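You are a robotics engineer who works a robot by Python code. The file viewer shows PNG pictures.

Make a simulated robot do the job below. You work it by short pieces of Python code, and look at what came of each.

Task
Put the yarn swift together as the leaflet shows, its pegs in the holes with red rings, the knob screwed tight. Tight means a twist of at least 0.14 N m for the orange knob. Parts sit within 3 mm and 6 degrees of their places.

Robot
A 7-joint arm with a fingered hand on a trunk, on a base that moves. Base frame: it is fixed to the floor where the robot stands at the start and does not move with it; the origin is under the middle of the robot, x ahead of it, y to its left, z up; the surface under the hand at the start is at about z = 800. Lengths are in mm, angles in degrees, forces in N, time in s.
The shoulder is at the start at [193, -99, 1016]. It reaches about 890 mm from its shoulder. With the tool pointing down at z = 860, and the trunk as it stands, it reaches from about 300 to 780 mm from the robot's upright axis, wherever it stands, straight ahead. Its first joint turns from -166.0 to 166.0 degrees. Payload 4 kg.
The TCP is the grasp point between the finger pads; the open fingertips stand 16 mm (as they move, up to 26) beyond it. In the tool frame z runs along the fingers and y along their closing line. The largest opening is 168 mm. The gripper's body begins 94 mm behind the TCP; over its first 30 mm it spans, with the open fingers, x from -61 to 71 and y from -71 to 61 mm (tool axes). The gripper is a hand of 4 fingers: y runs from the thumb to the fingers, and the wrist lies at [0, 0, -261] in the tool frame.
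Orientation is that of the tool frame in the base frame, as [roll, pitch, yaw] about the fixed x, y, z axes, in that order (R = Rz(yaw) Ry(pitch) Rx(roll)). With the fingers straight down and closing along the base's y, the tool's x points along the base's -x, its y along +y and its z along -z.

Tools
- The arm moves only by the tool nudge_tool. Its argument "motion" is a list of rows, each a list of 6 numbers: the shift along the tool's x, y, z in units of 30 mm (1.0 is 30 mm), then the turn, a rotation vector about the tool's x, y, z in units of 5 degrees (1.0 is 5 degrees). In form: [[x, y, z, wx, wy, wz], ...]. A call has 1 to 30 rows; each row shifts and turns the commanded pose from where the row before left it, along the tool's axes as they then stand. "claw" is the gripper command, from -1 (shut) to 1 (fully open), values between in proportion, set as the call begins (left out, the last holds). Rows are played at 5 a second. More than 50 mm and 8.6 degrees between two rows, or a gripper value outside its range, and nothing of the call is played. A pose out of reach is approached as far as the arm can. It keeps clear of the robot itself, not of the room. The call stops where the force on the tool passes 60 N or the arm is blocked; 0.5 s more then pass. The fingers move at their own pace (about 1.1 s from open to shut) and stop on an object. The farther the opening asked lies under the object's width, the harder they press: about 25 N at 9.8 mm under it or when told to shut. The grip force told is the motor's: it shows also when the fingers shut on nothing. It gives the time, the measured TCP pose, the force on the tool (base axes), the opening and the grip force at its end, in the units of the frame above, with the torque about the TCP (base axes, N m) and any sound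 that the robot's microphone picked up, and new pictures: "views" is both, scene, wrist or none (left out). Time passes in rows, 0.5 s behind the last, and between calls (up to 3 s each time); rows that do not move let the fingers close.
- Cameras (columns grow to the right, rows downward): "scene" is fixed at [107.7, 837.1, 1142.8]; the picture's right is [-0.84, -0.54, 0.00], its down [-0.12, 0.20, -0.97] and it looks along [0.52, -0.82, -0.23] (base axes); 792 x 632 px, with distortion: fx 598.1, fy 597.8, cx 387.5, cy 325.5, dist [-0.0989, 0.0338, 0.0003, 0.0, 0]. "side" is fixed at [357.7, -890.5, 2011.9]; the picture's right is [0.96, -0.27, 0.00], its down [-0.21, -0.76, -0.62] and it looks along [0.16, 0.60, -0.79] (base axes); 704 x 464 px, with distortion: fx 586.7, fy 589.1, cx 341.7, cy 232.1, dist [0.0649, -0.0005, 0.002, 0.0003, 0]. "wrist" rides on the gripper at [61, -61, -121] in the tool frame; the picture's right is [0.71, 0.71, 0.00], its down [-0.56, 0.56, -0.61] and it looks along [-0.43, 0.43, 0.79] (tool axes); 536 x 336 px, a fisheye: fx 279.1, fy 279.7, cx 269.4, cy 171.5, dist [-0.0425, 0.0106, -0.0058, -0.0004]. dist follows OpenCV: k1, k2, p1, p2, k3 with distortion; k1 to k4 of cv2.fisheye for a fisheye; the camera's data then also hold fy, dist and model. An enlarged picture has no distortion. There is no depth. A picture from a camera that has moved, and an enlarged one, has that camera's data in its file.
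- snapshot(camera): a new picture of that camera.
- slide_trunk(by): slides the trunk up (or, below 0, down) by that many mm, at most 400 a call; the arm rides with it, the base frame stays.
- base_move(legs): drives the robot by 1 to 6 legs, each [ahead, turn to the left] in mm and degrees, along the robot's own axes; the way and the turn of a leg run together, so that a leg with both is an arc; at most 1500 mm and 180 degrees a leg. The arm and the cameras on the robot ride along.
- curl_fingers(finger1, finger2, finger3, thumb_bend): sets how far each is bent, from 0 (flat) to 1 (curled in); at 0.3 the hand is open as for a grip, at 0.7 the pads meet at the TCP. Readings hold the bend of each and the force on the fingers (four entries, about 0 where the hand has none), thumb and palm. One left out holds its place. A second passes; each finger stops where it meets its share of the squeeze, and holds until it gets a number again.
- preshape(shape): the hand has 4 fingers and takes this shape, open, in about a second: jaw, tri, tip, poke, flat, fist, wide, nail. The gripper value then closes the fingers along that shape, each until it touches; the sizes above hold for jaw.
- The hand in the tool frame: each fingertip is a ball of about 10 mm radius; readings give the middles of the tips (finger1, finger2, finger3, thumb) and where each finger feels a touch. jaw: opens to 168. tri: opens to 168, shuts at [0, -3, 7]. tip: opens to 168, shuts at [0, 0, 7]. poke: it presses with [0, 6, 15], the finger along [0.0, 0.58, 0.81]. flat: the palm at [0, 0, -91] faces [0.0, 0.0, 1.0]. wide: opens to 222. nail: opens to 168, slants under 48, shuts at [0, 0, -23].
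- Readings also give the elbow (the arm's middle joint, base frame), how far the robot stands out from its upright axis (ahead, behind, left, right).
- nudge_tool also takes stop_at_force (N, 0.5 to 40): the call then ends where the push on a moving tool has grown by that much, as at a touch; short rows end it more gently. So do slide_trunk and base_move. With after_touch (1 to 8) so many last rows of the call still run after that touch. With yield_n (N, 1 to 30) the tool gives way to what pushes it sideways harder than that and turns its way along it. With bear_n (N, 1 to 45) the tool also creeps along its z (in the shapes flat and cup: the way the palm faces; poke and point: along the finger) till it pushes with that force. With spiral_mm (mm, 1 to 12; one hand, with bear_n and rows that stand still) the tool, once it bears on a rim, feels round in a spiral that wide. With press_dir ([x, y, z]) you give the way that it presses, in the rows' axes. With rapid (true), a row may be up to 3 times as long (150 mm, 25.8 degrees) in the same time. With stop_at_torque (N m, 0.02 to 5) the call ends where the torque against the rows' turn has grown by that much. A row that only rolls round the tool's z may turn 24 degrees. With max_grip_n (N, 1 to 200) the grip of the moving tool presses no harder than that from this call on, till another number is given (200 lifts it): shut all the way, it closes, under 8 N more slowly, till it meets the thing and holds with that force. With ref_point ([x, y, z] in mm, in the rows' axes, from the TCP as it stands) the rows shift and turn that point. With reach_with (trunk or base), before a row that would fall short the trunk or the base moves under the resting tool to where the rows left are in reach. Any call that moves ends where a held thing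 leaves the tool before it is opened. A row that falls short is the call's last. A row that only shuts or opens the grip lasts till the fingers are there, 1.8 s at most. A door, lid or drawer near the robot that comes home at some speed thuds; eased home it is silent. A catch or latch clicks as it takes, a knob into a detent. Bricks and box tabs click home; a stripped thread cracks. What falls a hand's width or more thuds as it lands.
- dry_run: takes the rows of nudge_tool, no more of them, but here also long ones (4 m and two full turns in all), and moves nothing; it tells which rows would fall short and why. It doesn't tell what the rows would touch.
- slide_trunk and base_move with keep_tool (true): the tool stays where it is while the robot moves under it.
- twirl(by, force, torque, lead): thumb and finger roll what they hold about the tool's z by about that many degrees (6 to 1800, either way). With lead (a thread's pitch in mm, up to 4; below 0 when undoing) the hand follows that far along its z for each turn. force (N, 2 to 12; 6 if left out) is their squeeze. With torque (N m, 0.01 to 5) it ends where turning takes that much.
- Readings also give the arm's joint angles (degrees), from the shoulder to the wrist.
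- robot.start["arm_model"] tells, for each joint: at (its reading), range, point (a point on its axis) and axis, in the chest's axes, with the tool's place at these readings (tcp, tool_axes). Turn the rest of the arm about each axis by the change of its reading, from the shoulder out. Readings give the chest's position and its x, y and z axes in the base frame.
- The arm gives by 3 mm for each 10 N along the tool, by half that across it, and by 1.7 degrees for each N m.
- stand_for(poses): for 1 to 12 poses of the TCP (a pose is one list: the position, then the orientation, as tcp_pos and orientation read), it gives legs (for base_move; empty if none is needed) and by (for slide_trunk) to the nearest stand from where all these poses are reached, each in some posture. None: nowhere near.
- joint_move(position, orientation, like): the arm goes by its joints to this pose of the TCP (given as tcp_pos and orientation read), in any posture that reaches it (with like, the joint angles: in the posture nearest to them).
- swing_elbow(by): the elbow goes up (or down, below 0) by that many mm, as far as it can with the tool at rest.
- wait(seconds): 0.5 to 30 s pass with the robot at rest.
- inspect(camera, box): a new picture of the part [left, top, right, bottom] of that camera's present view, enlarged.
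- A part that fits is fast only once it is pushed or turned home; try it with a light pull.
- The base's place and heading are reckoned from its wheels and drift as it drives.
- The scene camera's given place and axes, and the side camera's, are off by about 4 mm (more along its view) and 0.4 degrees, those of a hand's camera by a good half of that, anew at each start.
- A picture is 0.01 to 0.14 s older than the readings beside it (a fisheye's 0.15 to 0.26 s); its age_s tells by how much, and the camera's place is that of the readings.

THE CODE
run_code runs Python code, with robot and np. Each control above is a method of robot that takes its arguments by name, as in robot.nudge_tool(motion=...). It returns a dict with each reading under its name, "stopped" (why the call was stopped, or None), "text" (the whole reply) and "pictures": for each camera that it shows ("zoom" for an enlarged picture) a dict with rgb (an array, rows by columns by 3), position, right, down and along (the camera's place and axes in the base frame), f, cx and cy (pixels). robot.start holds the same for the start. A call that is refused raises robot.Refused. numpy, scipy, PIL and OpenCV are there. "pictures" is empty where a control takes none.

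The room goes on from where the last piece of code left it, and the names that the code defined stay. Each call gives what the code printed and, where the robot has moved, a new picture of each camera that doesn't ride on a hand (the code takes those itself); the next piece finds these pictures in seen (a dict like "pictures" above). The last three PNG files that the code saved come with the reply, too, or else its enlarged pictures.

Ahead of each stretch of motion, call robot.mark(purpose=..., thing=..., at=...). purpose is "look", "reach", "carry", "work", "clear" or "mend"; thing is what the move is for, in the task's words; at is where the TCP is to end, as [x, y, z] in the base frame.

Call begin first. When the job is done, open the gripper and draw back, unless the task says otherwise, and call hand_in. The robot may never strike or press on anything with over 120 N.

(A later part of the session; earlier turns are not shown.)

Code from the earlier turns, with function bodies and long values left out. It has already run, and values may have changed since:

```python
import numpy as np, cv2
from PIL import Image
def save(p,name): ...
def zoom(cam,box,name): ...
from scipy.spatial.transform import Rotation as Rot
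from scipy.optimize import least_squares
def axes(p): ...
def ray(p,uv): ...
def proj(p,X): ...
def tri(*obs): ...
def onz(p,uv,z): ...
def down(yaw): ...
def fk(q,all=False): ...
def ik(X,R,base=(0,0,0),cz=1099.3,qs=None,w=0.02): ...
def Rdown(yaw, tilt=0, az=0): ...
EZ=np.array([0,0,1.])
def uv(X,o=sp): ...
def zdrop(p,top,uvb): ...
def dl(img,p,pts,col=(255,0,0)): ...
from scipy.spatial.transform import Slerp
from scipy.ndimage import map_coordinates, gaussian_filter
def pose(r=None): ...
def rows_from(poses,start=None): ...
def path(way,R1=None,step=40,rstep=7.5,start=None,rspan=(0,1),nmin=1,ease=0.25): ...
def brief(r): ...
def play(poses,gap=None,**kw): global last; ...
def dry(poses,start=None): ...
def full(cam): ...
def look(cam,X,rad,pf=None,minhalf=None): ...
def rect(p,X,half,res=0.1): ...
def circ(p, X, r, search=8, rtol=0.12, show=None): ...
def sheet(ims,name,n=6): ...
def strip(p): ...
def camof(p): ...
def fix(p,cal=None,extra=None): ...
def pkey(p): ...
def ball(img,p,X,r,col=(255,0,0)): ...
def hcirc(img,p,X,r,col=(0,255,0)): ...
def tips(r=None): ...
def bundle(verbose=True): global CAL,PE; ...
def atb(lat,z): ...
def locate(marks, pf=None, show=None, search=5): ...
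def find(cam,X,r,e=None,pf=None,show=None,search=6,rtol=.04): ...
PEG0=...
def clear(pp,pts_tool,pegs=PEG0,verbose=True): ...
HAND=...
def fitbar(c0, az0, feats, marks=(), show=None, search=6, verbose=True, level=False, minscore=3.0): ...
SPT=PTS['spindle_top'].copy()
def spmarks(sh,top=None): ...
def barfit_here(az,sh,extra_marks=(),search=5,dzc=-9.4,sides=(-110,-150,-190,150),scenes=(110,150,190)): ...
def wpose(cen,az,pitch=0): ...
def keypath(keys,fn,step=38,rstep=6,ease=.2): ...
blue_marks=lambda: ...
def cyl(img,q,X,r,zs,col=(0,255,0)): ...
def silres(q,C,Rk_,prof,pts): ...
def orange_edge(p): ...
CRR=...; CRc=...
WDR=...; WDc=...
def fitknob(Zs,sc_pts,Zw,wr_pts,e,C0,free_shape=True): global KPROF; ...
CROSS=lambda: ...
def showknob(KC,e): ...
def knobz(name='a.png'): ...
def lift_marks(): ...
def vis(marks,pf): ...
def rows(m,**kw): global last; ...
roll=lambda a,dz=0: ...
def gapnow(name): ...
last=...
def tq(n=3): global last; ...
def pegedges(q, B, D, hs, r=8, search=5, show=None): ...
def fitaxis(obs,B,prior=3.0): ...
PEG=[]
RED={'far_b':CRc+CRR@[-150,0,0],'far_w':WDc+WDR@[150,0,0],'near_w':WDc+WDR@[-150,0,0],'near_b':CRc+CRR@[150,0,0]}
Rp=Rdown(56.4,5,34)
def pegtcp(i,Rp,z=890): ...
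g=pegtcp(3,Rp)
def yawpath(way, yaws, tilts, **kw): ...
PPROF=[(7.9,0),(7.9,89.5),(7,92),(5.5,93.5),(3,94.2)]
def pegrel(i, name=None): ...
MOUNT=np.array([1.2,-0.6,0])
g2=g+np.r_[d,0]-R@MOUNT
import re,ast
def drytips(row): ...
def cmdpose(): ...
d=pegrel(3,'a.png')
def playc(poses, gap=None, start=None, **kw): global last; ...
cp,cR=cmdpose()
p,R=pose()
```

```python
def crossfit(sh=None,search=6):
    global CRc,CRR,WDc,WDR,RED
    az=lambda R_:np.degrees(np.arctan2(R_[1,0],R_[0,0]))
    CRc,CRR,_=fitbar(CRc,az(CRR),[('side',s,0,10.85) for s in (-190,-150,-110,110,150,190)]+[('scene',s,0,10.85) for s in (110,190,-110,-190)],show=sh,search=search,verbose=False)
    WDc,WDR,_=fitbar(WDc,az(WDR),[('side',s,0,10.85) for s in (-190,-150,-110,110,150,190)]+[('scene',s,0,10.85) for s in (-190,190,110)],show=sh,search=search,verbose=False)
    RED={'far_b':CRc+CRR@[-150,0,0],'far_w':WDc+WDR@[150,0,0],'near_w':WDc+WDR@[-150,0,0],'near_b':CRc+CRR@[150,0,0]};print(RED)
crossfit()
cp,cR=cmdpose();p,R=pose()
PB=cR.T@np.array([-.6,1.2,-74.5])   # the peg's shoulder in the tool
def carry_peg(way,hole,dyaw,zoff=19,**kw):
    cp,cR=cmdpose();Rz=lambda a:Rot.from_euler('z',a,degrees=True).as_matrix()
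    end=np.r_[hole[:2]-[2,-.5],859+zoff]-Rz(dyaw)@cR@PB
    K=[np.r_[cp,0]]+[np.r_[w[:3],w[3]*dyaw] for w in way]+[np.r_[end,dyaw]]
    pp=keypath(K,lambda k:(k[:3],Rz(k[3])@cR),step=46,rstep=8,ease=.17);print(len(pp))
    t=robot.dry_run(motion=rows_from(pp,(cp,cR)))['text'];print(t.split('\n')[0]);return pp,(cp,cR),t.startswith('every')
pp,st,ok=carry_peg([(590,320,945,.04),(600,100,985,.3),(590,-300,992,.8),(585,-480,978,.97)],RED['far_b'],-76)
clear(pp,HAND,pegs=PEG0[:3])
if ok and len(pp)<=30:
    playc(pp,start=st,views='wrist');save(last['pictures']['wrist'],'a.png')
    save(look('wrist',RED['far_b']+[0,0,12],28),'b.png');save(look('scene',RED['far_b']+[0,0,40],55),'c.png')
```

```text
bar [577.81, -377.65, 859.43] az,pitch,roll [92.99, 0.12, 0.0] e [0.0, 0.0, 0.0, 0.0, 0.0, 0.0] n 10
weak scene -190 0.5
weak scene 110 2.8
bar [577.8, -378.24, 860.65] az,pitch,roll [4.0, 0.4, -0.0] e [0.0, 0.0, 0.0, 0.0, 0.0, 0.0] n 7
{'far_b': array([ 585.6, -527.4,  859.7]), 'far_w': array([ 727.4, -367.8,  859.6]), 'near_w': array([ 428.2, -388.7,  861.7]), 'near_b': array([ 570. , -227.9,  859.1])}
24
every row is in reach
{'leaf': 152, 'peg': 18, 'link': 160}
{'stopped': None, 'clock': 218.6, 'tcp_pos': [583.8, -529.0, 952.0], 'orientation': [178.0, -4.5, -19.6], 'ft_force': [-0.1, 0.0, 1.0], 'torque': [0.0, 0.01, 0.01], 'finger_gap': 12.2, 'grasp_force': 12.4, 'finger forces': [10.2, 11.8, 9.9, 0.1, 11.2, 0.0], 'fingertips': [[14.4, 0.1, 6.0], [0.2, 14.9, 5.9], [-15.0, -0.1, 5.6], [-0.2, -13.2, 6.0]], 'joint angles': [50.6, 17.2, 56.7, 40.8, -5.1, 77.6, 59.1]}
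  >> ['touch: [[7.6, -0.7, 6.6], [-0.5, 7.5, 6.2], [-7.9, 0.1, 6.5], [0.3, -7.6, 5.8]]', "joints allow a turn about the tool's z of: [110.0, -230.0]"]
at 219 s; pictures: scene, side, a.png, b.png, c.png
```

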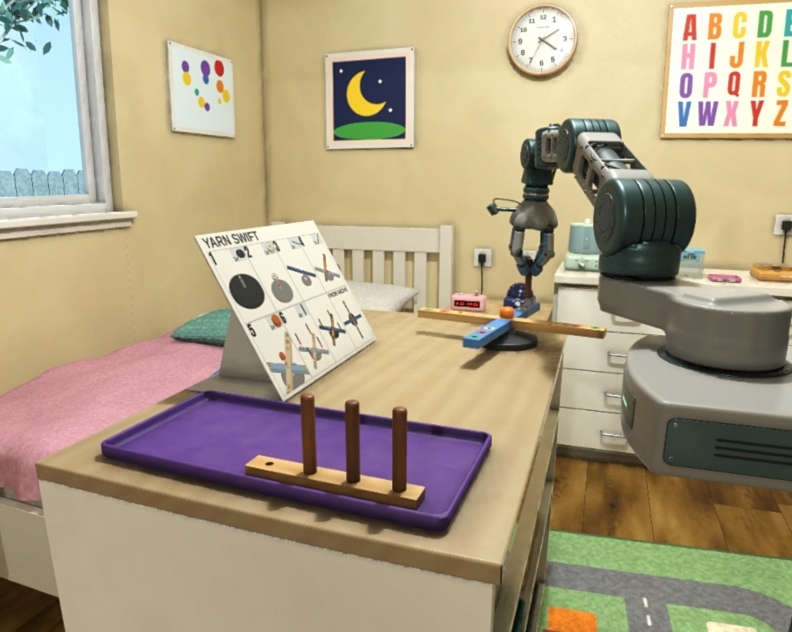

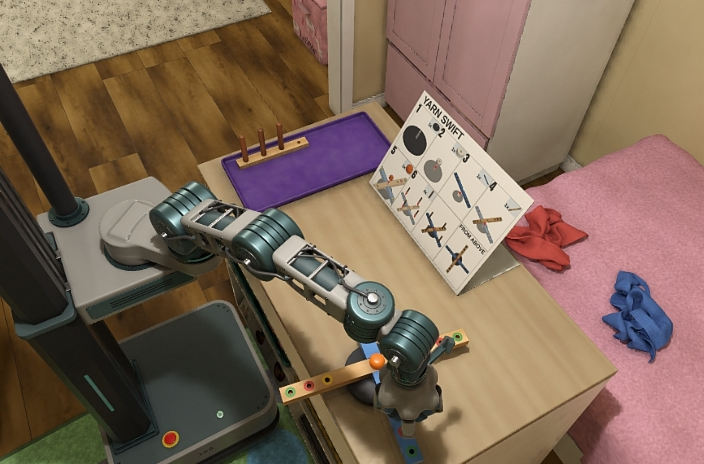

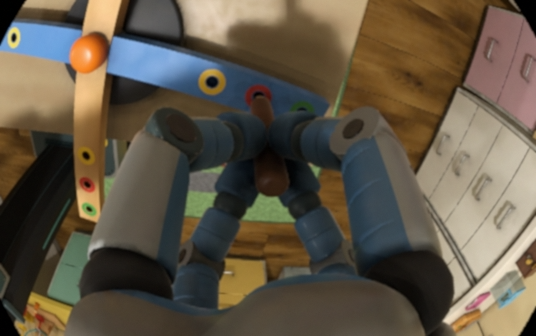

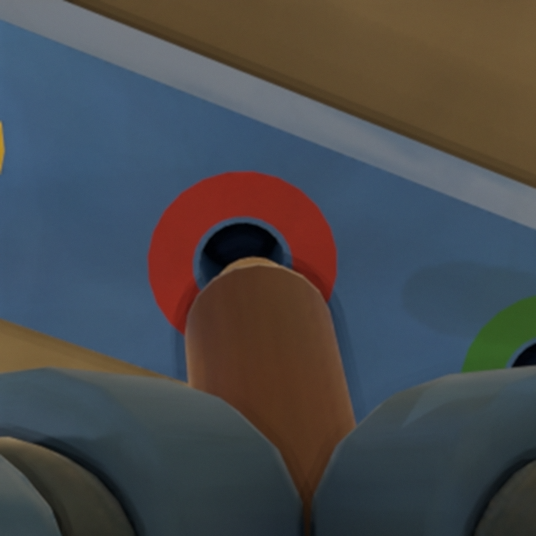

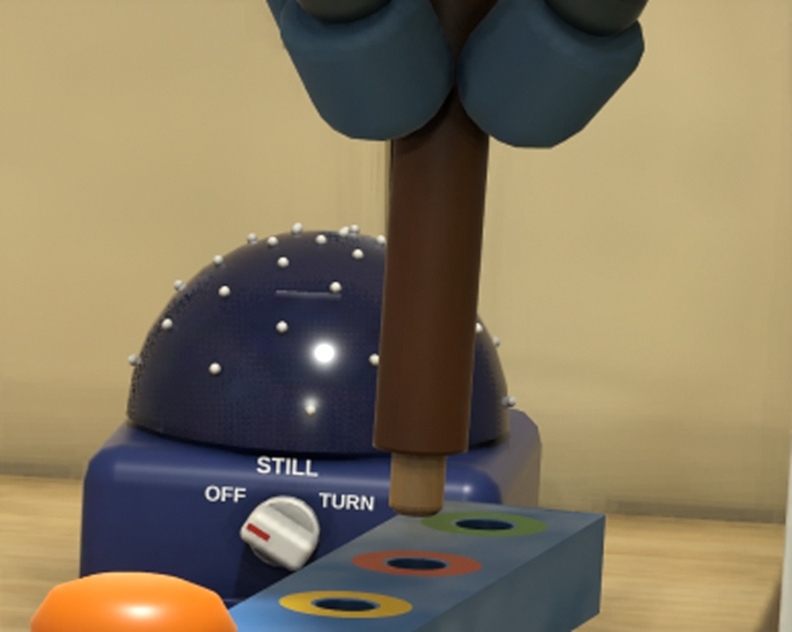

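```python
def peg_vs_hole(H,show=True,search=4,rsearch=4,cams=('wrist','scene')):
    p,R=pose();B=p+R@PB;ob=[];sh=[]
    zs=B[2]
    for cam in cams:
        q=fix(look(cam,H+[0,0,12] if cam=='wrist' else H+[0,0,35],30 if cam=='wrist' else 50))
        C,rr,s_,px=circ(q,H,10.85,search=rsearch if cam=='wrist' else 3,rtol=.02,show=sh)
        d=C-H
        if cam!='wrist':
            v=H-q['position'];v[2]=0;v/=np.linalg.norm(v);d=d-v*(d@v)*(cam=='scene')
        if s_>2.2: q=dict(q,position=q['position']-d)
        img=q['rgb'].copy();B0=np.r_[H[:2],zs] if np.linalg.norm((B-H)[:2])<6 else B
        o=pegedges(q,B0,EZ,np.arange(2,19,2) if cam=='wrist' else np.arange(4,52,4),r=7.9,search=search,show=img);ob+=o
        print(cam,'ring',np.round(d,2).tolist(),round(s_,1),'edges',len(o))
        hcirc(img,q,H,10.85,(255,255,0))
        if cam=='wrist': qw=q;top=p+R@np.mean(last['fingertips'],0)-d+R@MOUNT
        if show: Image.fromarray(img).save({'wrist':'a.png','scene':'b.png','side':'c.png'}[cam])
    def f(x):
        D=np.array([np.tan(np.radians(x[2])),np.tan(np.radians(x[3])),1]);P=np.r_[x[:2],zs];res=[]
        for q,px,s_,rr in ob:
            o,d=ray(q,px);n=np.cross(D,d);res.append((P-o)@n/np.linalg.norm(n)/.15)
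        return np.r_[res,x[2:]/3,((P+D*(top[2]-zs))-top)[:2]/1.0]
    s=least_squares(f,np.r_[H[:2],0,0],loss='cauchy');x=s.x
    tip=x[:2]-11*np.tan(np.radians(x[2:]))
    print('tenon tip off',np.round(tip-H[:2],2).tolist(),'lean',np.round(x[2:],2).tolist(),'shoulder over arm',round(zs-H[2]+.4,1),'cost',round(s.cost,1))
    return tip-H[:2],x[2:],zs
off,lean,zs=peg_vs_hole(RED['far_b'])
```

```text
wrist ring [-0.45, -0.02, 0.0] 4.0 edges 9
scene ring [-0.01, -0.0, 0.0] 2.8 edges 12
tenon tip off [0.65, -0.02] lean [-0.14, -1.48] shoulder over arm 18.2 cost 3.4
at 219 s; pictures: a.png, b.png
```

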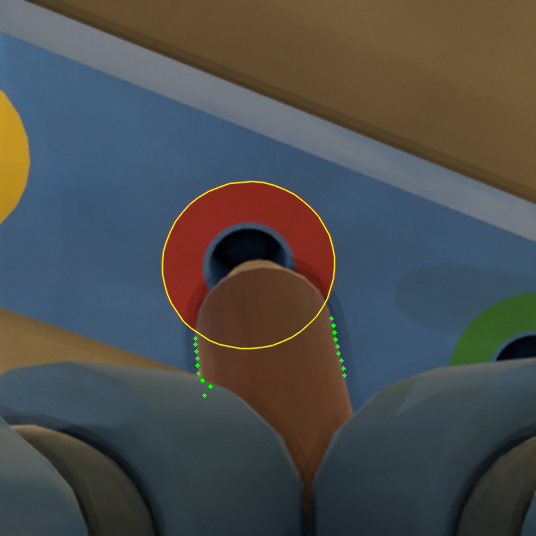

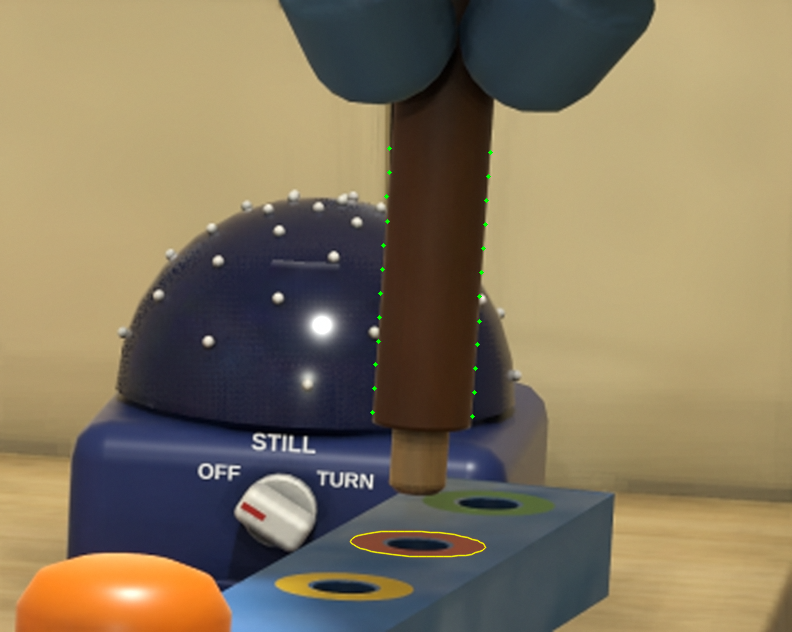

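```python
def insert(off,lean,depths,force=6,k=0.6):
    cp,cR=cmdpose();tipw=cp+cR@PB-[0,0,11]
    Q=Rot.from_rotvec(np.radians([lean[1],-lean[0],0])*k).as_matrix()
    p1=tipw+Q@(cp-tipw)-np.r_[off,0]
    return playc([(p1-[0,0,d],Q@cR) for d in depths],start=(cp,cR),stop_at_force=force)
def pegview(H):
    p,R=pose();print('shoulder over arm by readings',round((p+R@PB)[2]-859,1))
    save(look('scene',H+[0,0,10],35),'a.png');save(look('wrist',H+[0,0,8],25),'b.png')
insert(off,lean,(1.5,4,6,7.5,9,11,13,15,17,19,21))
pegview(RED['far_b'])
```

```text
{'stopped': None, 'clock': 221.2, 'tcp_pos': [581.2, -526.4, 930.7], 'orientation': [177.3, -4.8, -19.5], 'ft_force': [-1.3, 0.1, 0.3], 'torque': [-0.02, -0.03, 0.01], 'finger_gap': 12.2, 'grasp_force': 12.3, 'finger forces': [10.4, 11.7, 10.0, 0.0, 11.2, 0.0], 'fingertips': [[14.4, 0.1, 6.0], [0.2, 14.9, 5.9], [-15.0, -0.1, 5.6], [-0.2, -13.2, 6.0]], 'joint angles': [48.1, 19.8, 56.2, 45.7, -2.0, 72.7, 55.8]}
  >> ['touch: [[7.5, -0.5, 5.8], [-0.5, 8.4, 5.9], [-7.9, -0.4, 6.2], [-0.3, -7.9, 6.3]]', "joints allow a turn about the tool's z of: [110.0, -230.0]"]
shoulder over arm by readings -2.8
at 221 s; pictures: scene, side, a.png, b.png
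```

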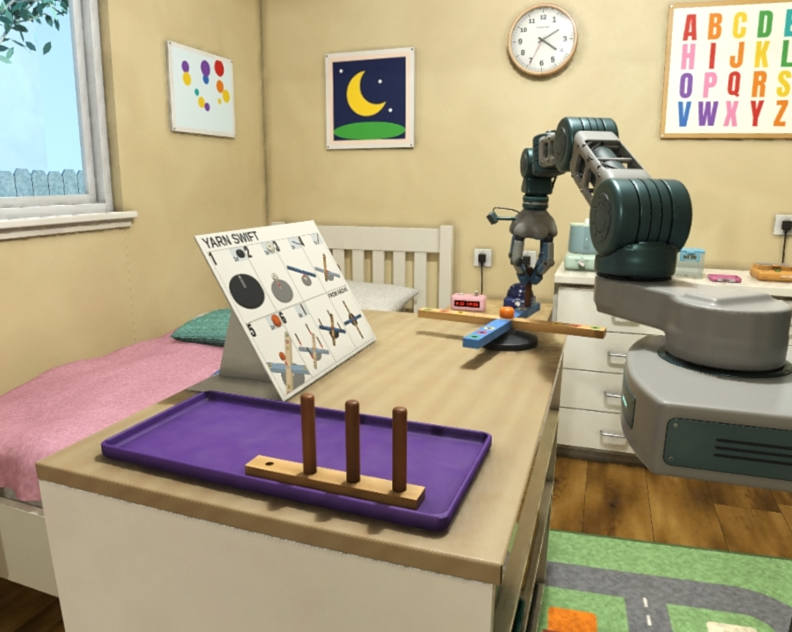

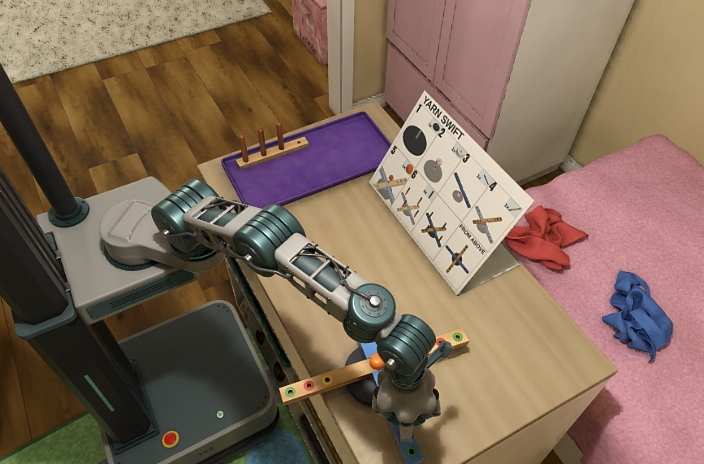

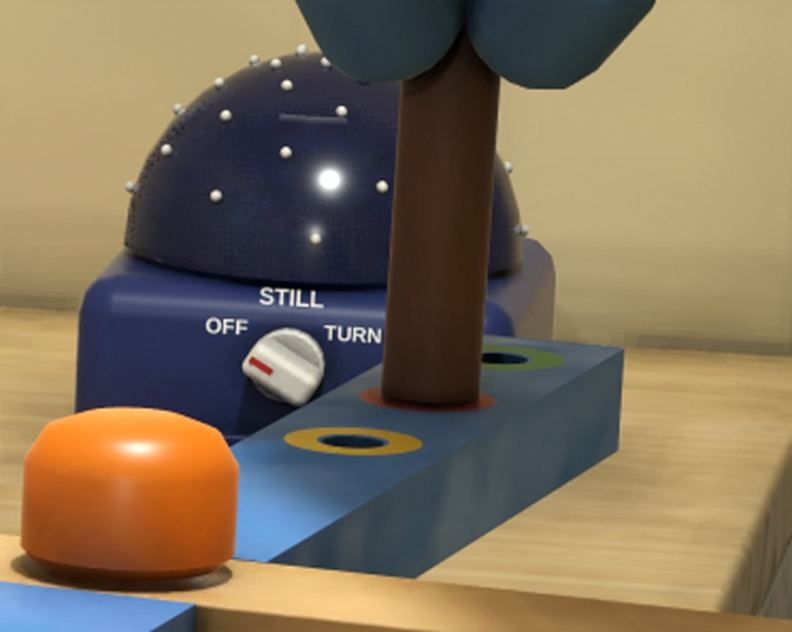

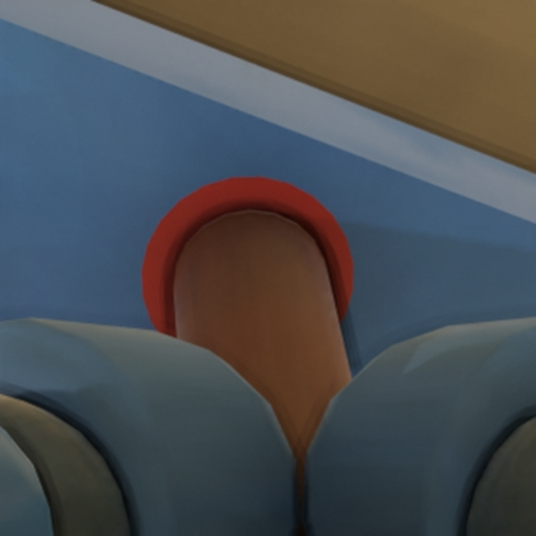

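```python
cp,cR=cmdpose()
robot.mark(purpose='work',thing='first peg',at=[float(x) for x in cp])
playc([(cp-[0,0,d],cR) for d in (1,2,3,4,5,6,7,8)],start=(cp,cR),stop_at_force=5)
pegview(RED['far_b']);save(look('scene',SPT-[0,0,40],110),'c.png')
```

```text
{'stopped': None, 'clock': 223.3, 'tcp_pos': [581.1, -528.0, 924.6], 'orientation': [177.3, -4.8, -19.5], 'ft_force': [0.1, -0.9, 2.6], 'torque': [0.02, -0.02, 0.06], 'finger_gap': 12.2, 'grasp_force': 11.8, 'finger forces': [10.9, 11.6, 10.1, 0.0, 10.0, 0.0], 'fingertips': [[14.4, 0.1, 6.0], [0.2, 14.9, 5.9], [-15.0, -0.1, 5.6], [-0.2, -13.2, 6.0]], 'joint angles': [47.7, 20.4, 56.4, 46.8, -1.9, 71.4, 55.7]}
  >> ['touch: [[7.7, -0.2, 6.2], [0.0, 7.8, 5.7], [-8.1, -0.5, 5.9], [-0.2, -8.5, 7.6]]', "joints allow a turn about the tool's z of: [110.0, -230.0]"]
shoulder over arm by readings -8.9
at 223 s; pictures: scene, side, a.png, b.png, c.png
```

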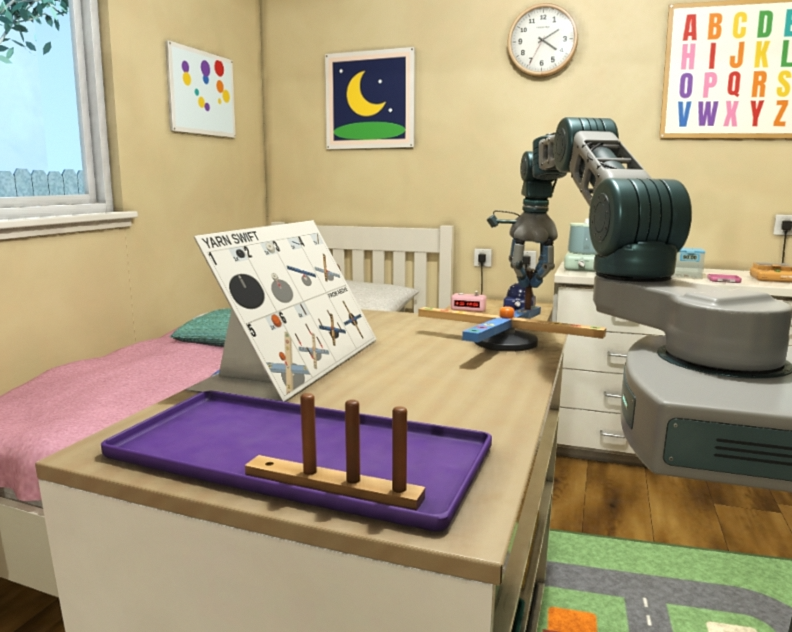

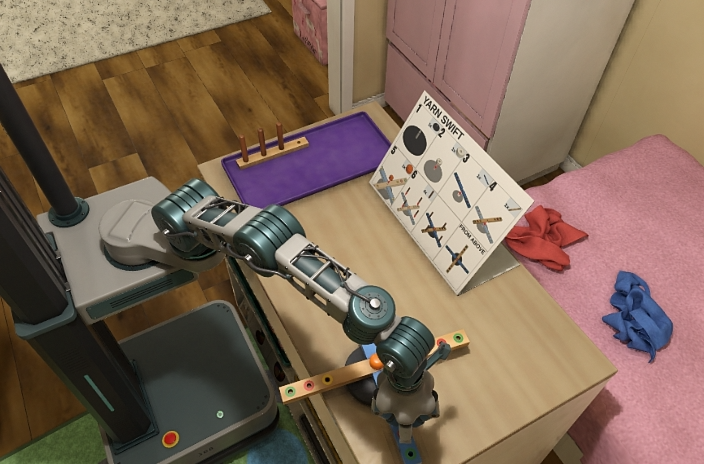

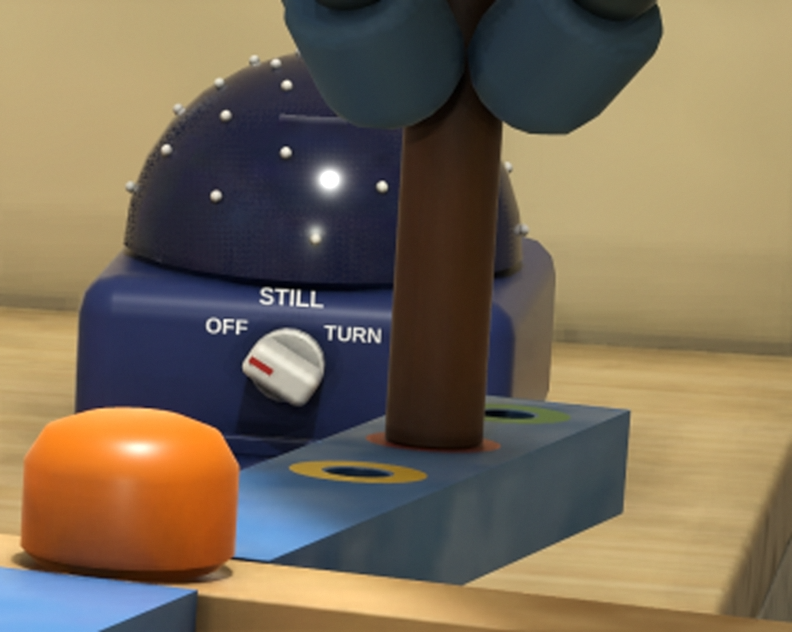

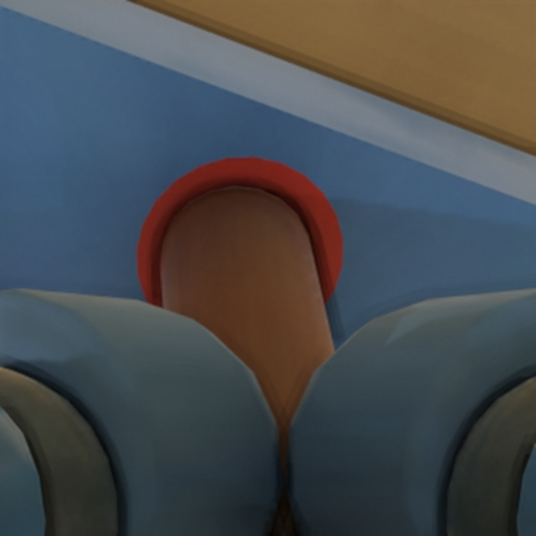

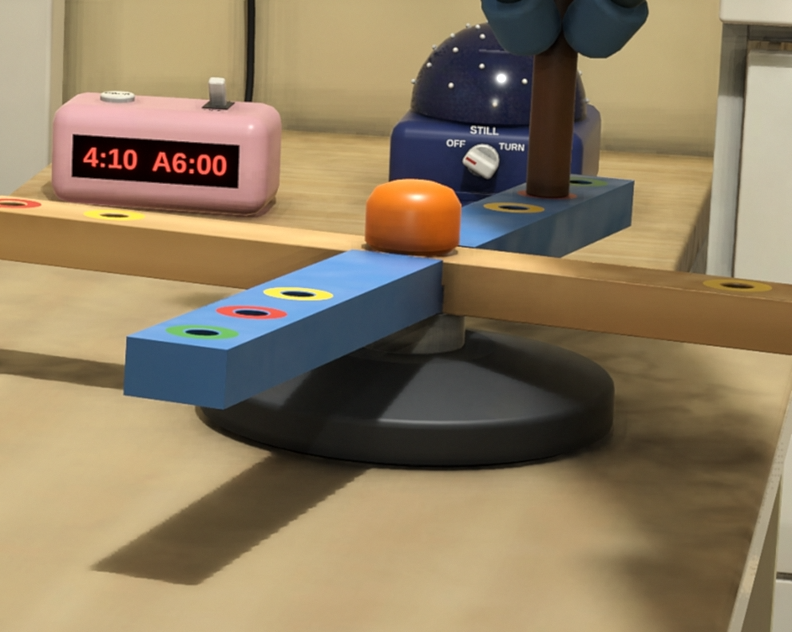

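```python
cp,cR=cmdpose();p,R=pose()
playc([(cp+[0.5,0,d],cR) for d in (3,7,11,13.5,14.5)],start=(cp,cR),stop_at_force=4)
pegview(RED['far_b'])
```

```text
{'stopped': None, 'clock': 225.0, 'tcp_pos': [582.3, -526.8, 939.2], 'orientation': [177.3, -4.8, -19.5], 'ft_force': [0.5, 0.3, -0.8], 'torque': [0.01, 0.0, -0.03], 'finger_gap': 12.2, 'grasp_force': 11.7, 'finger forces': [10.6, 11.4, 10.0, 0.0, 9.9, 0.0], 'fingertips': [[14.4, 0.1, 6.0], [0.2, 14.9, 5.9], [-15.0, -0.1, 5.6], [-0.2, -13.2, 6.0]], 'joint angles': [48.4, 19.4, 55.8, 45.0, -2.1, 73.9, 56.1]}
  >> ['touch: [[8.7, 0.1, 6.0], [0.2, 7.4, 5.8], [-7.9, 0.1, 5.8], [0.1, -8.1, 6.4]]', "joints allow a turn about the tool's z of: [110.0, -230.0]"]
shoulder over arm by readings 5.7
at 225 s; pictures: scene, side, a.png, b.png
```

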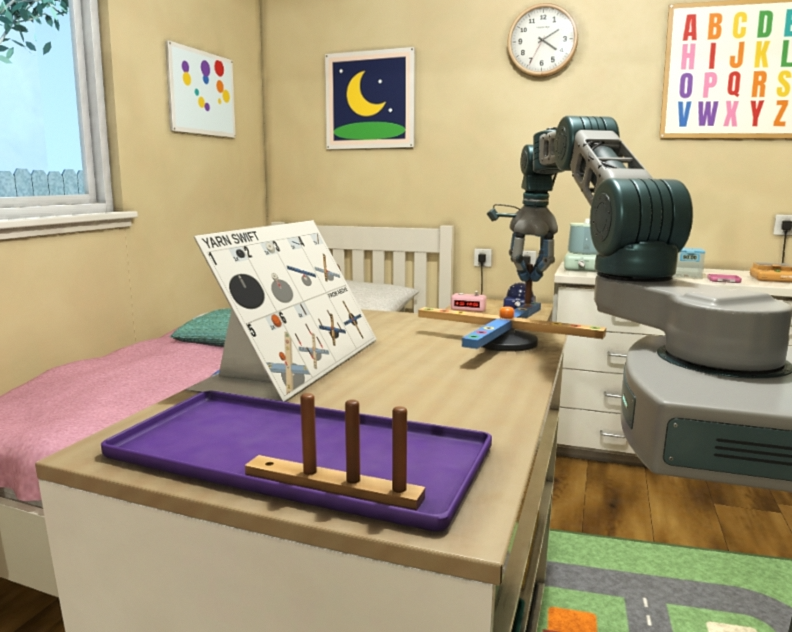

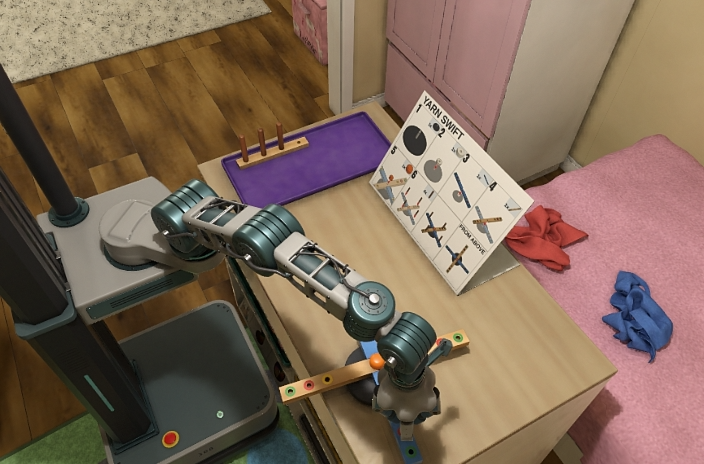

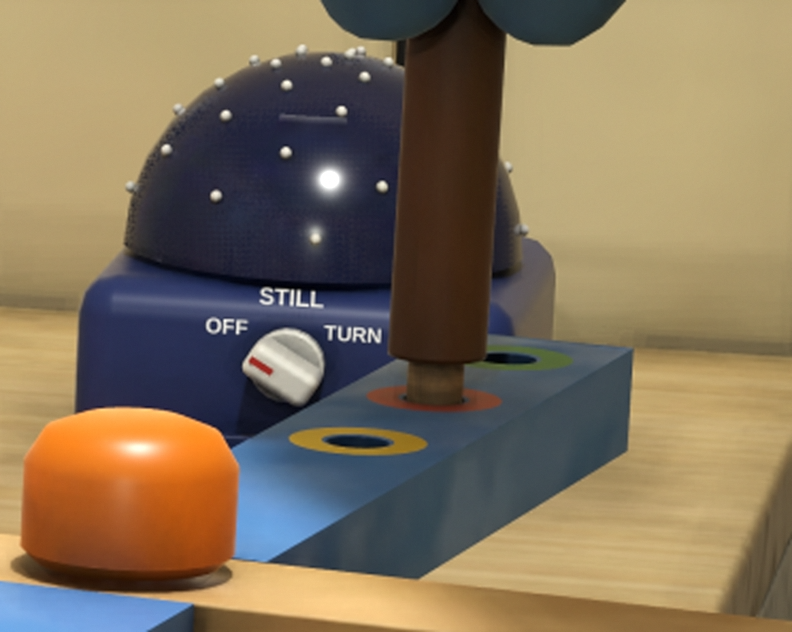

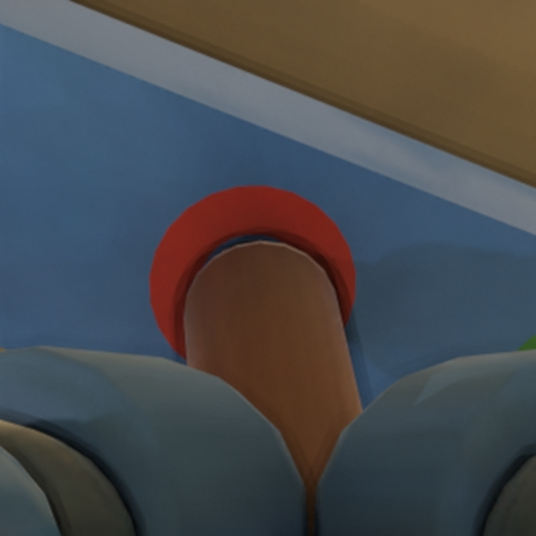

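```python
cp,cR=cmdpose();z0=pose()[0][2]
playc([(cp-[0,0,d],cR) for d in (3,6,9,12,14.5,16,17.5,18.5,19.5)],start=(cp,cR),stop_at_force=9)
save(look('scene',SPT-[0,0,40],110),'c.png')
if last['ft_force'][2]<5.5 and not last['stopped']:
    cp2,cR=cmdpose();playc([(cp2-[0,0,d],cR) for d in (1,2,2,2)],start=(cp2,cR),stop_at_force=5)
    save(look('scene',SPT-[0,0,40],110),'c.png')
cp2,cR=cmdpose();print('depth',cp[2]-cp2[2])
playc([(np.r_[cp[:2],z],cR) for z in np.linspace(cp2[2],cp[2]-2,5)[1:]],start=(cp2,cR))
pegview(RED['far_b'])
```

```text
{'stopped': "stopped in row 9: the force on the tool changed by as much as was asked; the commanded pose now lies on the row's line, as far along as the tool got", 'clock': 227.6, 'tcp_pos': [582.6, -527.8, 926.0], 'orientation': [177.3, -4.9, -19.5], 'ft_force': [-0.5, -0.5, -0.1], 'torque': [0.05, 0.0, 0.01], 'finger_gap': 12.1, 'grasp_force': 12.1, 'finger forces': [11.4, 12.4, 11.1, 0.1, 10.6, 0.0], 'fingertips': [[14.4, 0.1, 6.0], [0.2, 14.9, 5.9], [-14.1, -0.3, 5.7], [-0.2, -13.2, 6.0]], 'joint angles': [47.7, 20.3, 56.2, 46.9, -2.0, 71.3, 55.8]}
  >> ['touch: [[8.3, -0.1, 5.6], [0.8, 8.2, 5.3], [-8.7, -0.1, 6.6], [0.3, -8.2, 7.0]]', "joints allow a turn about the tool's z of: [110.0, -230.0]", "stopped in row 9: the force on the tool changed by as much as was asked; the commanded pose now lies on the row's line, as far along as the tool got"]
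depth 12.241656295161988
{'stopped': None, 'clock': 228.9, 'tcp_pos': [581.5, -526.6, 936.1], 'orientation': [177.3, -4.9, -19.5], 'ft_force': [-0.5, 0.2, -0.6], 'torque': [0.02, 0.01, -0.01], 'finger_gap': 12.1, 'grasp_force': 11.9, 'finger forces': [11.4, 12.5, 11.0, 0.0, 10.9, 0.0], 'fingertips': [[14.4, 0.1, 6.0], [0.2, 14.9, 5.9], [-14.1, -0.3, 5.7], [-0.2, -13.2, 6.0]], 'joint angles': [48.0, 19.9, 55.4, 46.2, -2.1, 72.8, 56.0]}
  >> ['touch: [[9.0, -0.6, 6.0], [0.4, 7.7, 6.1], [-7.7, 0.2, 6.1], [-0.3, -8.6, 7.0]]', "joints allow a turn about the tool's z of: [110.0, -230.0]"]
shoulder over arm by readings 2.6
at 229 s; pictures: scene, side, c.png, a.png, b.png
```

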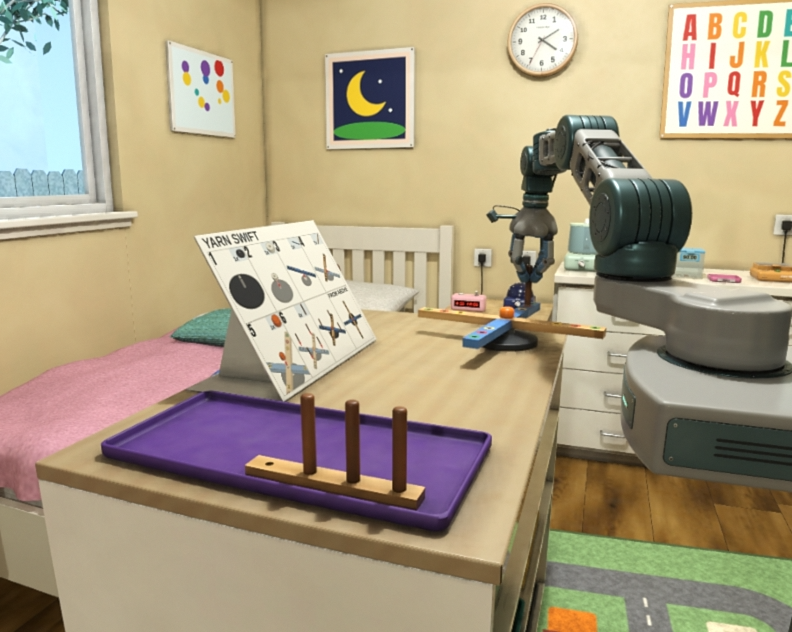

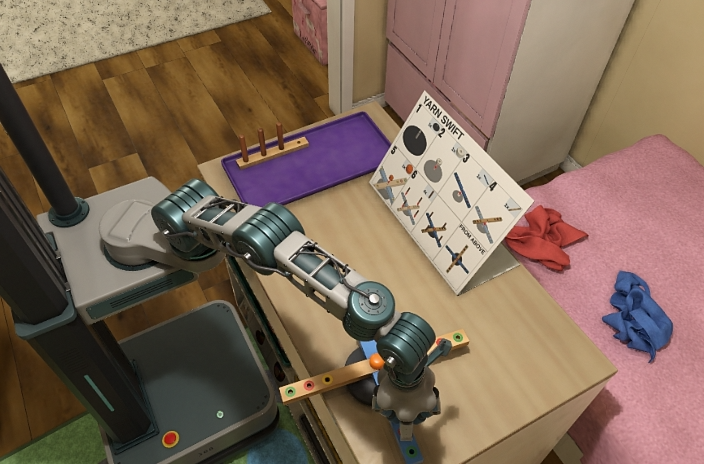

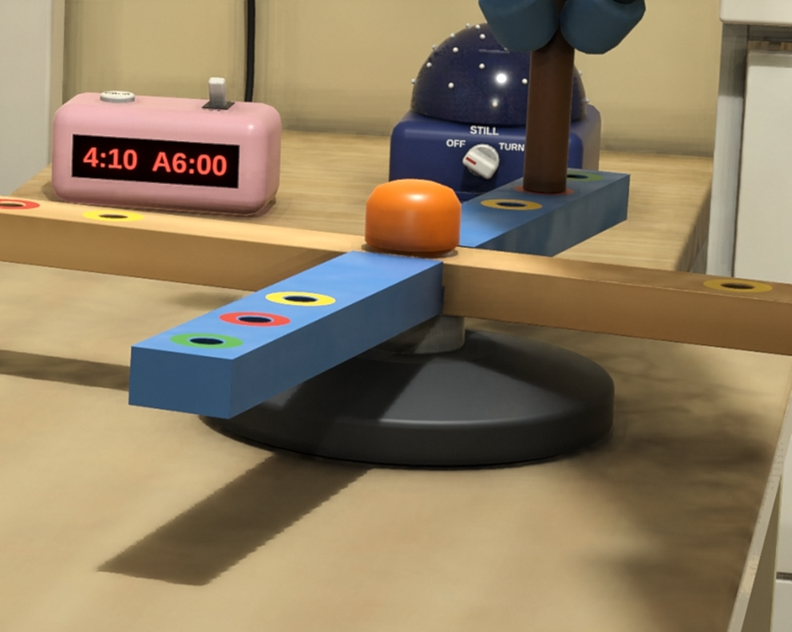

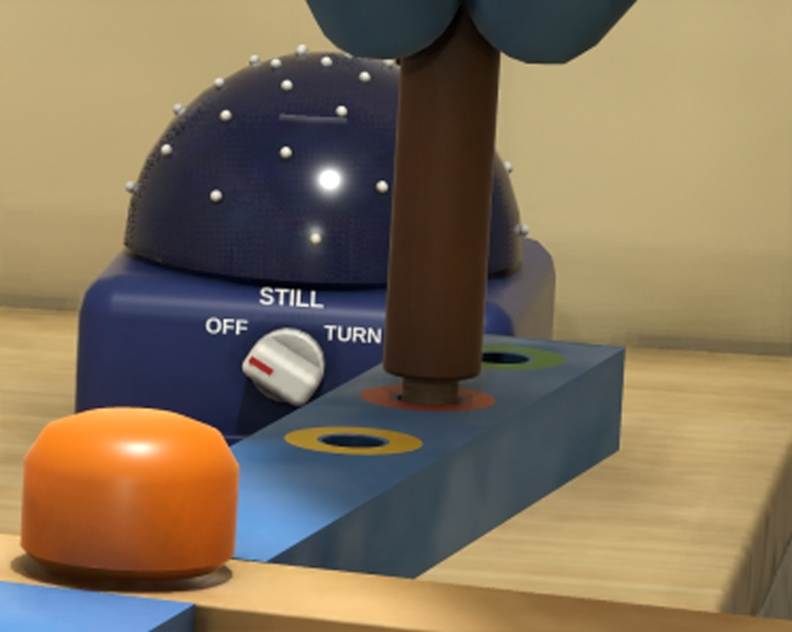

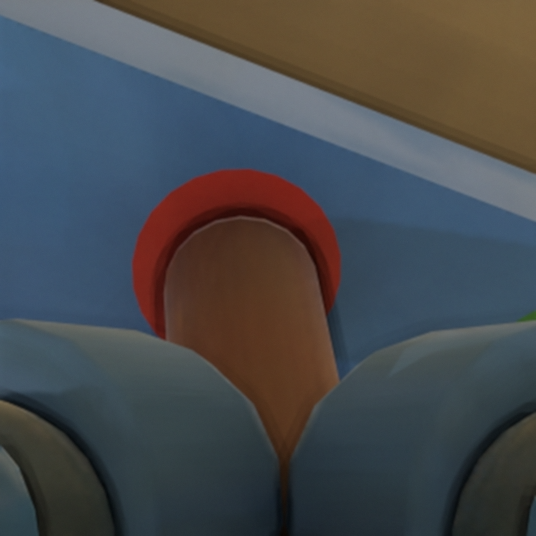

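```python
def release_and_fetch(i,Rp,dyaw,way,name,seat=0,tilt_to=None):
    global g
    cp,cR=cmdpose()
    if seat:
        playc([(cp-[0,0,seat*.6],cR),(cp-[0,0,seat],cR)],start=(cp,cR));cp=cp-[0,0,seat]
    robot.mark(purpose='clear',thing=name[0],at=[float(cp[0]),float(cp[1]),float(cp[2]+48)])
    playc([(cp,cR)]*2+[(cp+[0,0,d],cR) for d in (5,17,34,47)],start=(cp,cR),gap=36)
    save(look('scene',cp-[0,0,40],70),'c.png')
    if i is None: return
    cp,cR=cmdpose();g=pegtcp(i,Rp);app=g+[1.5,-1.2,48]
    sl=Slerp([0,1],Rot.from_matrix([cR,Rp]))
    K=[np.r_[cp,0]]+[np.r_[w] for w in way]+[np.r_[app,1]]
    pp=keypath(K,lambda k:(k[:3],sl(np.clip(k[3],0,1)).as_matrix()),step=48,rstep=8,ease=.15);print(len(pp))
    t=robot.dry_run(motion=rows_from(pp,(cp,cR)))['text'];print(t.split('\n')[0]);o=clear(pp,HAND,pegs=PEG0[:i+1])
    robot.mark(purpose='reach',thing=name[1],at=[float(x) for x in g])
    if t.startswith('every') and len(pp)<=30 and o['peg']>5 and o['leaf']>25:
        playc(pp,start=(cp,cR),views='wrist');save(last['pictures']['wrist'],'b.png');return True
ok=release_and_fetch(2,Rp,76,[(580,-450,990,.06),(570,-100,985,.45),(540,250,968,.9)],('first peg','second peg'),seat=4.3)
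if ok: d=pegrel(2,'a.png');p,R=pose();print('needed shift',g+np.r_[d,0]-R@MOUNT-p,'cmd-read',cmdpose()[0]-p)
```

```text
{'stopped': None, 'clock': 229.8, 'tcp_pos': [583.1, -528.3, 932.9], 'orientation': [177.3, -4.9, -19.6], 'ft_force': [0.3, 0.3, 0.2], 'torque': [0.07, 0.02, 0.02], 'finger_gap': 12.1, 'grasp_force': 11.9, 'finger forces': [11.4, 12.4, 11.1, 0.0, 11.2, 0.0], 'fingertips': [[14.4, 0.1, 6.0], [0.2, 14.9, 5.9], [-14.1, -0.3, 5.7], [-0.2, -13.2, 6.0]], 'joint angles': [48.1, 19.7, 56.0, 45.9, -2.1, 72.6, 56.0]}
  >> ['touch: [[7.2, 0.6, 5.5], [0.0, 8.0, 6.8], [-8.1, 0.4, 5.8], [0.1, -8.0, 7.3]]', "joints allow a turn about the tool's z of: [110.0, -230.0]"]
{'stopped': None, 'clock': 232.2, 'tcp_pos': [582.1, -525.4, 978.5], 'orientation': [177.3, -4.9, -19.5], 'ft_force': [0.0, 0.0, 0.1], 'torque': [-0.01, 0.0, -0.03], 'finger_gap': 36.7, 'grasp_force': 0.1, 'finger forces': [0.0, 0.0, 0.0, 0.0, 0.0, 0.0], 'fingertips': [[27.2, 0.5, 6.2], [-0.6, 26.6, 7.5], [-27.2, 0.2, 6.0], [0.1, -27.3, 6.4]], 'joint angles': [50.4, 16.9, 53.9, 40.6, -3.0, 79.8, 57.6]}
  >> ["joints allow a turn about the tool's z of: [110.0, -230.0]"]
22
every row is in reach
{'leaf': 194, 'peg': 21, 'link': 121}
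{'stopped': None, 'clock': 237.0, 'tcp_pos': [525.5, 353.2, 945.2], 'orientation': [178.0, -4.4, 56.4], 'ft_force': [-0.2, -0.2, 0.0], 'torque': [-0.02, 0.0, -0.01], 'finger_gap': 36.7, 'grasp_force': 0.1, 'finger forces': [0.0, 0.0, 0.1, 0.0, 0.1, 0.1], 'fingertips': [[27.2, 0.5, 6.2], [-0.6, 26.6, 7.5], [-27.2, 0.2, 6.0], [0.1, -27.3, 6.4]], 'joint angles': [-37.7, 14.2, 10.1, 117.4, 0.4, 47.8, 69.3]}
  >> ["joints allow a turn about the tool's z of: [110.0, -260.0]"]
peg seen at [1.5 4.1]
needed shift [ -1.2   4.8 -48.8] cmd-read [-1.5  0.8 -0.7]
at 237 s; pictures: scene, side, c.png, b.png, a.png
```

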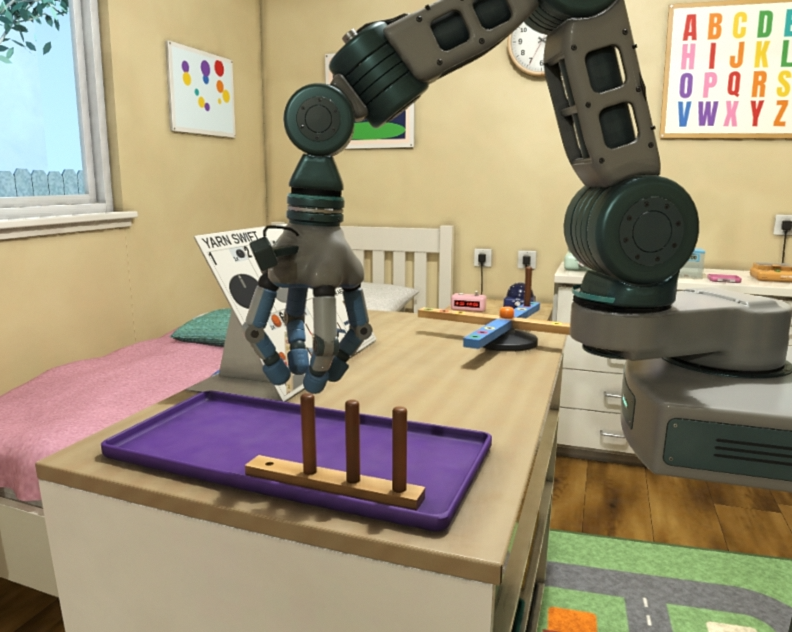

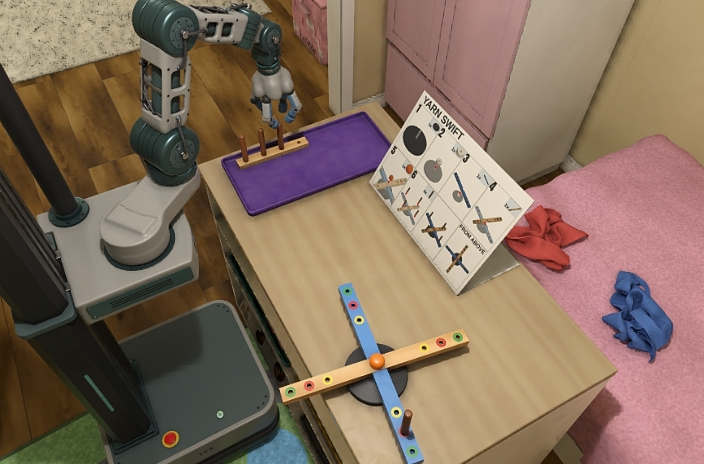

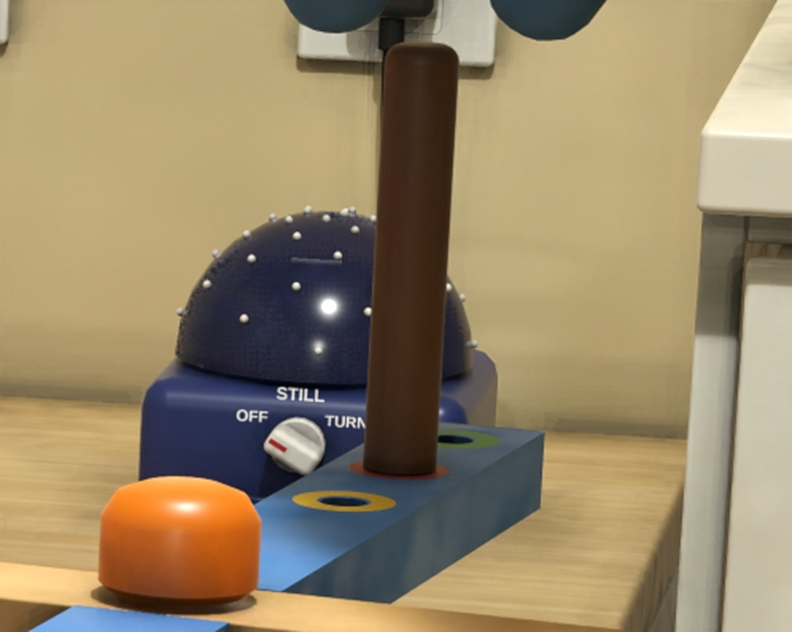

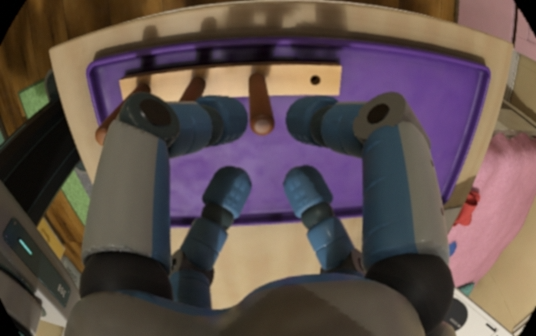

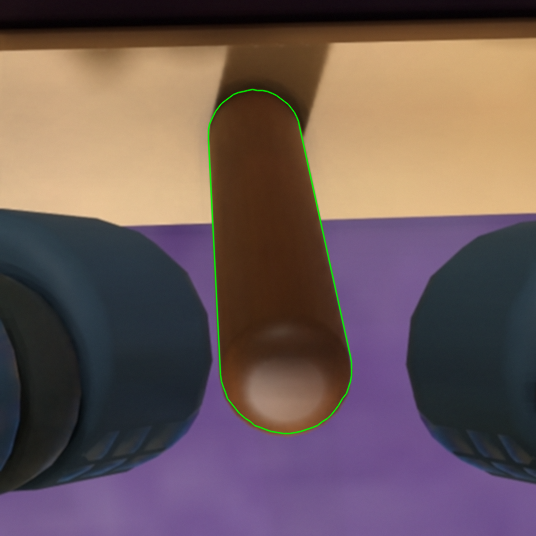

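```python
pf=full('wrist');p,R=pose()
print(pf['position']-R@[61,-61,-121]-p, last['pictures']['wrist']['position']-pf['position'])
r=robot.snapshot(camera='wrist');print({k:r.get(k) for k in ('clock','tcp_pos','orientation')})
q=fix(look('wrist',np.r_[PEG[3][:2],820.4],25));print(circ(q,np.r_[PEG[3][:2],820.4],5,search=6,rtol=.1)[:3],PEG[3][:2])
for cam,n in (('scene','a.png'),('side','b.png')):
    q=fix(look(cam,p,60));img=q['rgb'].copy()
    for t,dv in zip(tips(),([1,0,0],[0,1,0],[-1,0,0],[0,-1,0])): ball(img,q,t+R@dv*2.5,12.5)
    Image.fromarray(img).save(n)
```

```text
[0.3 0.2 0.2] [0. 0. 0.]
{'clock': None, 'tcp_pos': None, 'orientation': None}
(array([578.8, 370.9, 820.4]), np.float64(5.11478066321758), np.float64(7.524242564496967)) [577.6 366. ]
at 237 s; pictures: a.png, b.png
```

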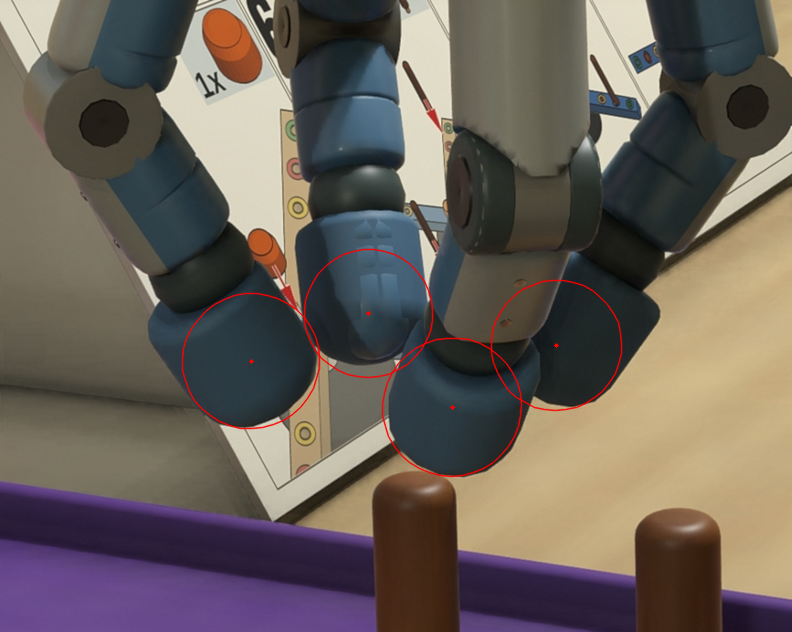

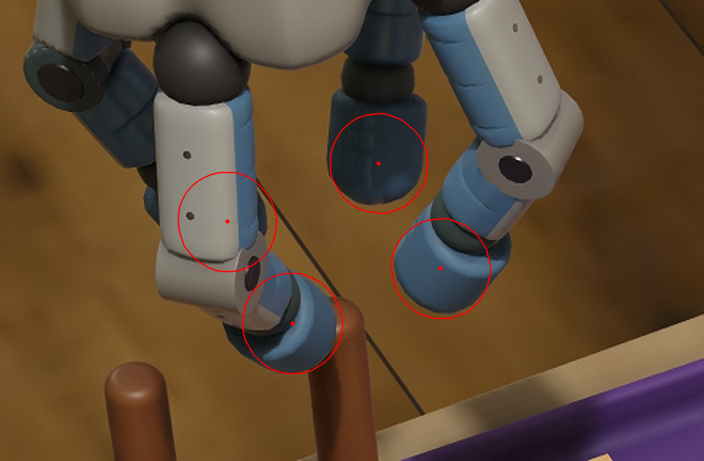

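```python
last=robot.wait(seconds=0.5)
d=pegrel(2,'a.png');p,R=pose();shift=g+np.r_[d,0]-R@MOUNT-p;print('needed shift',shift,'cmd-read',cmdpose()[0]-p,p)
```

```text
peg seen at [ 2.5 -1.7]
needed shift [ -1.2  -1.  -49.6] cmd-read [-2.5  0.8 -1.5] [526.5 353.2 946. ]
at 237 s; pictures: scene, side, a.png
```

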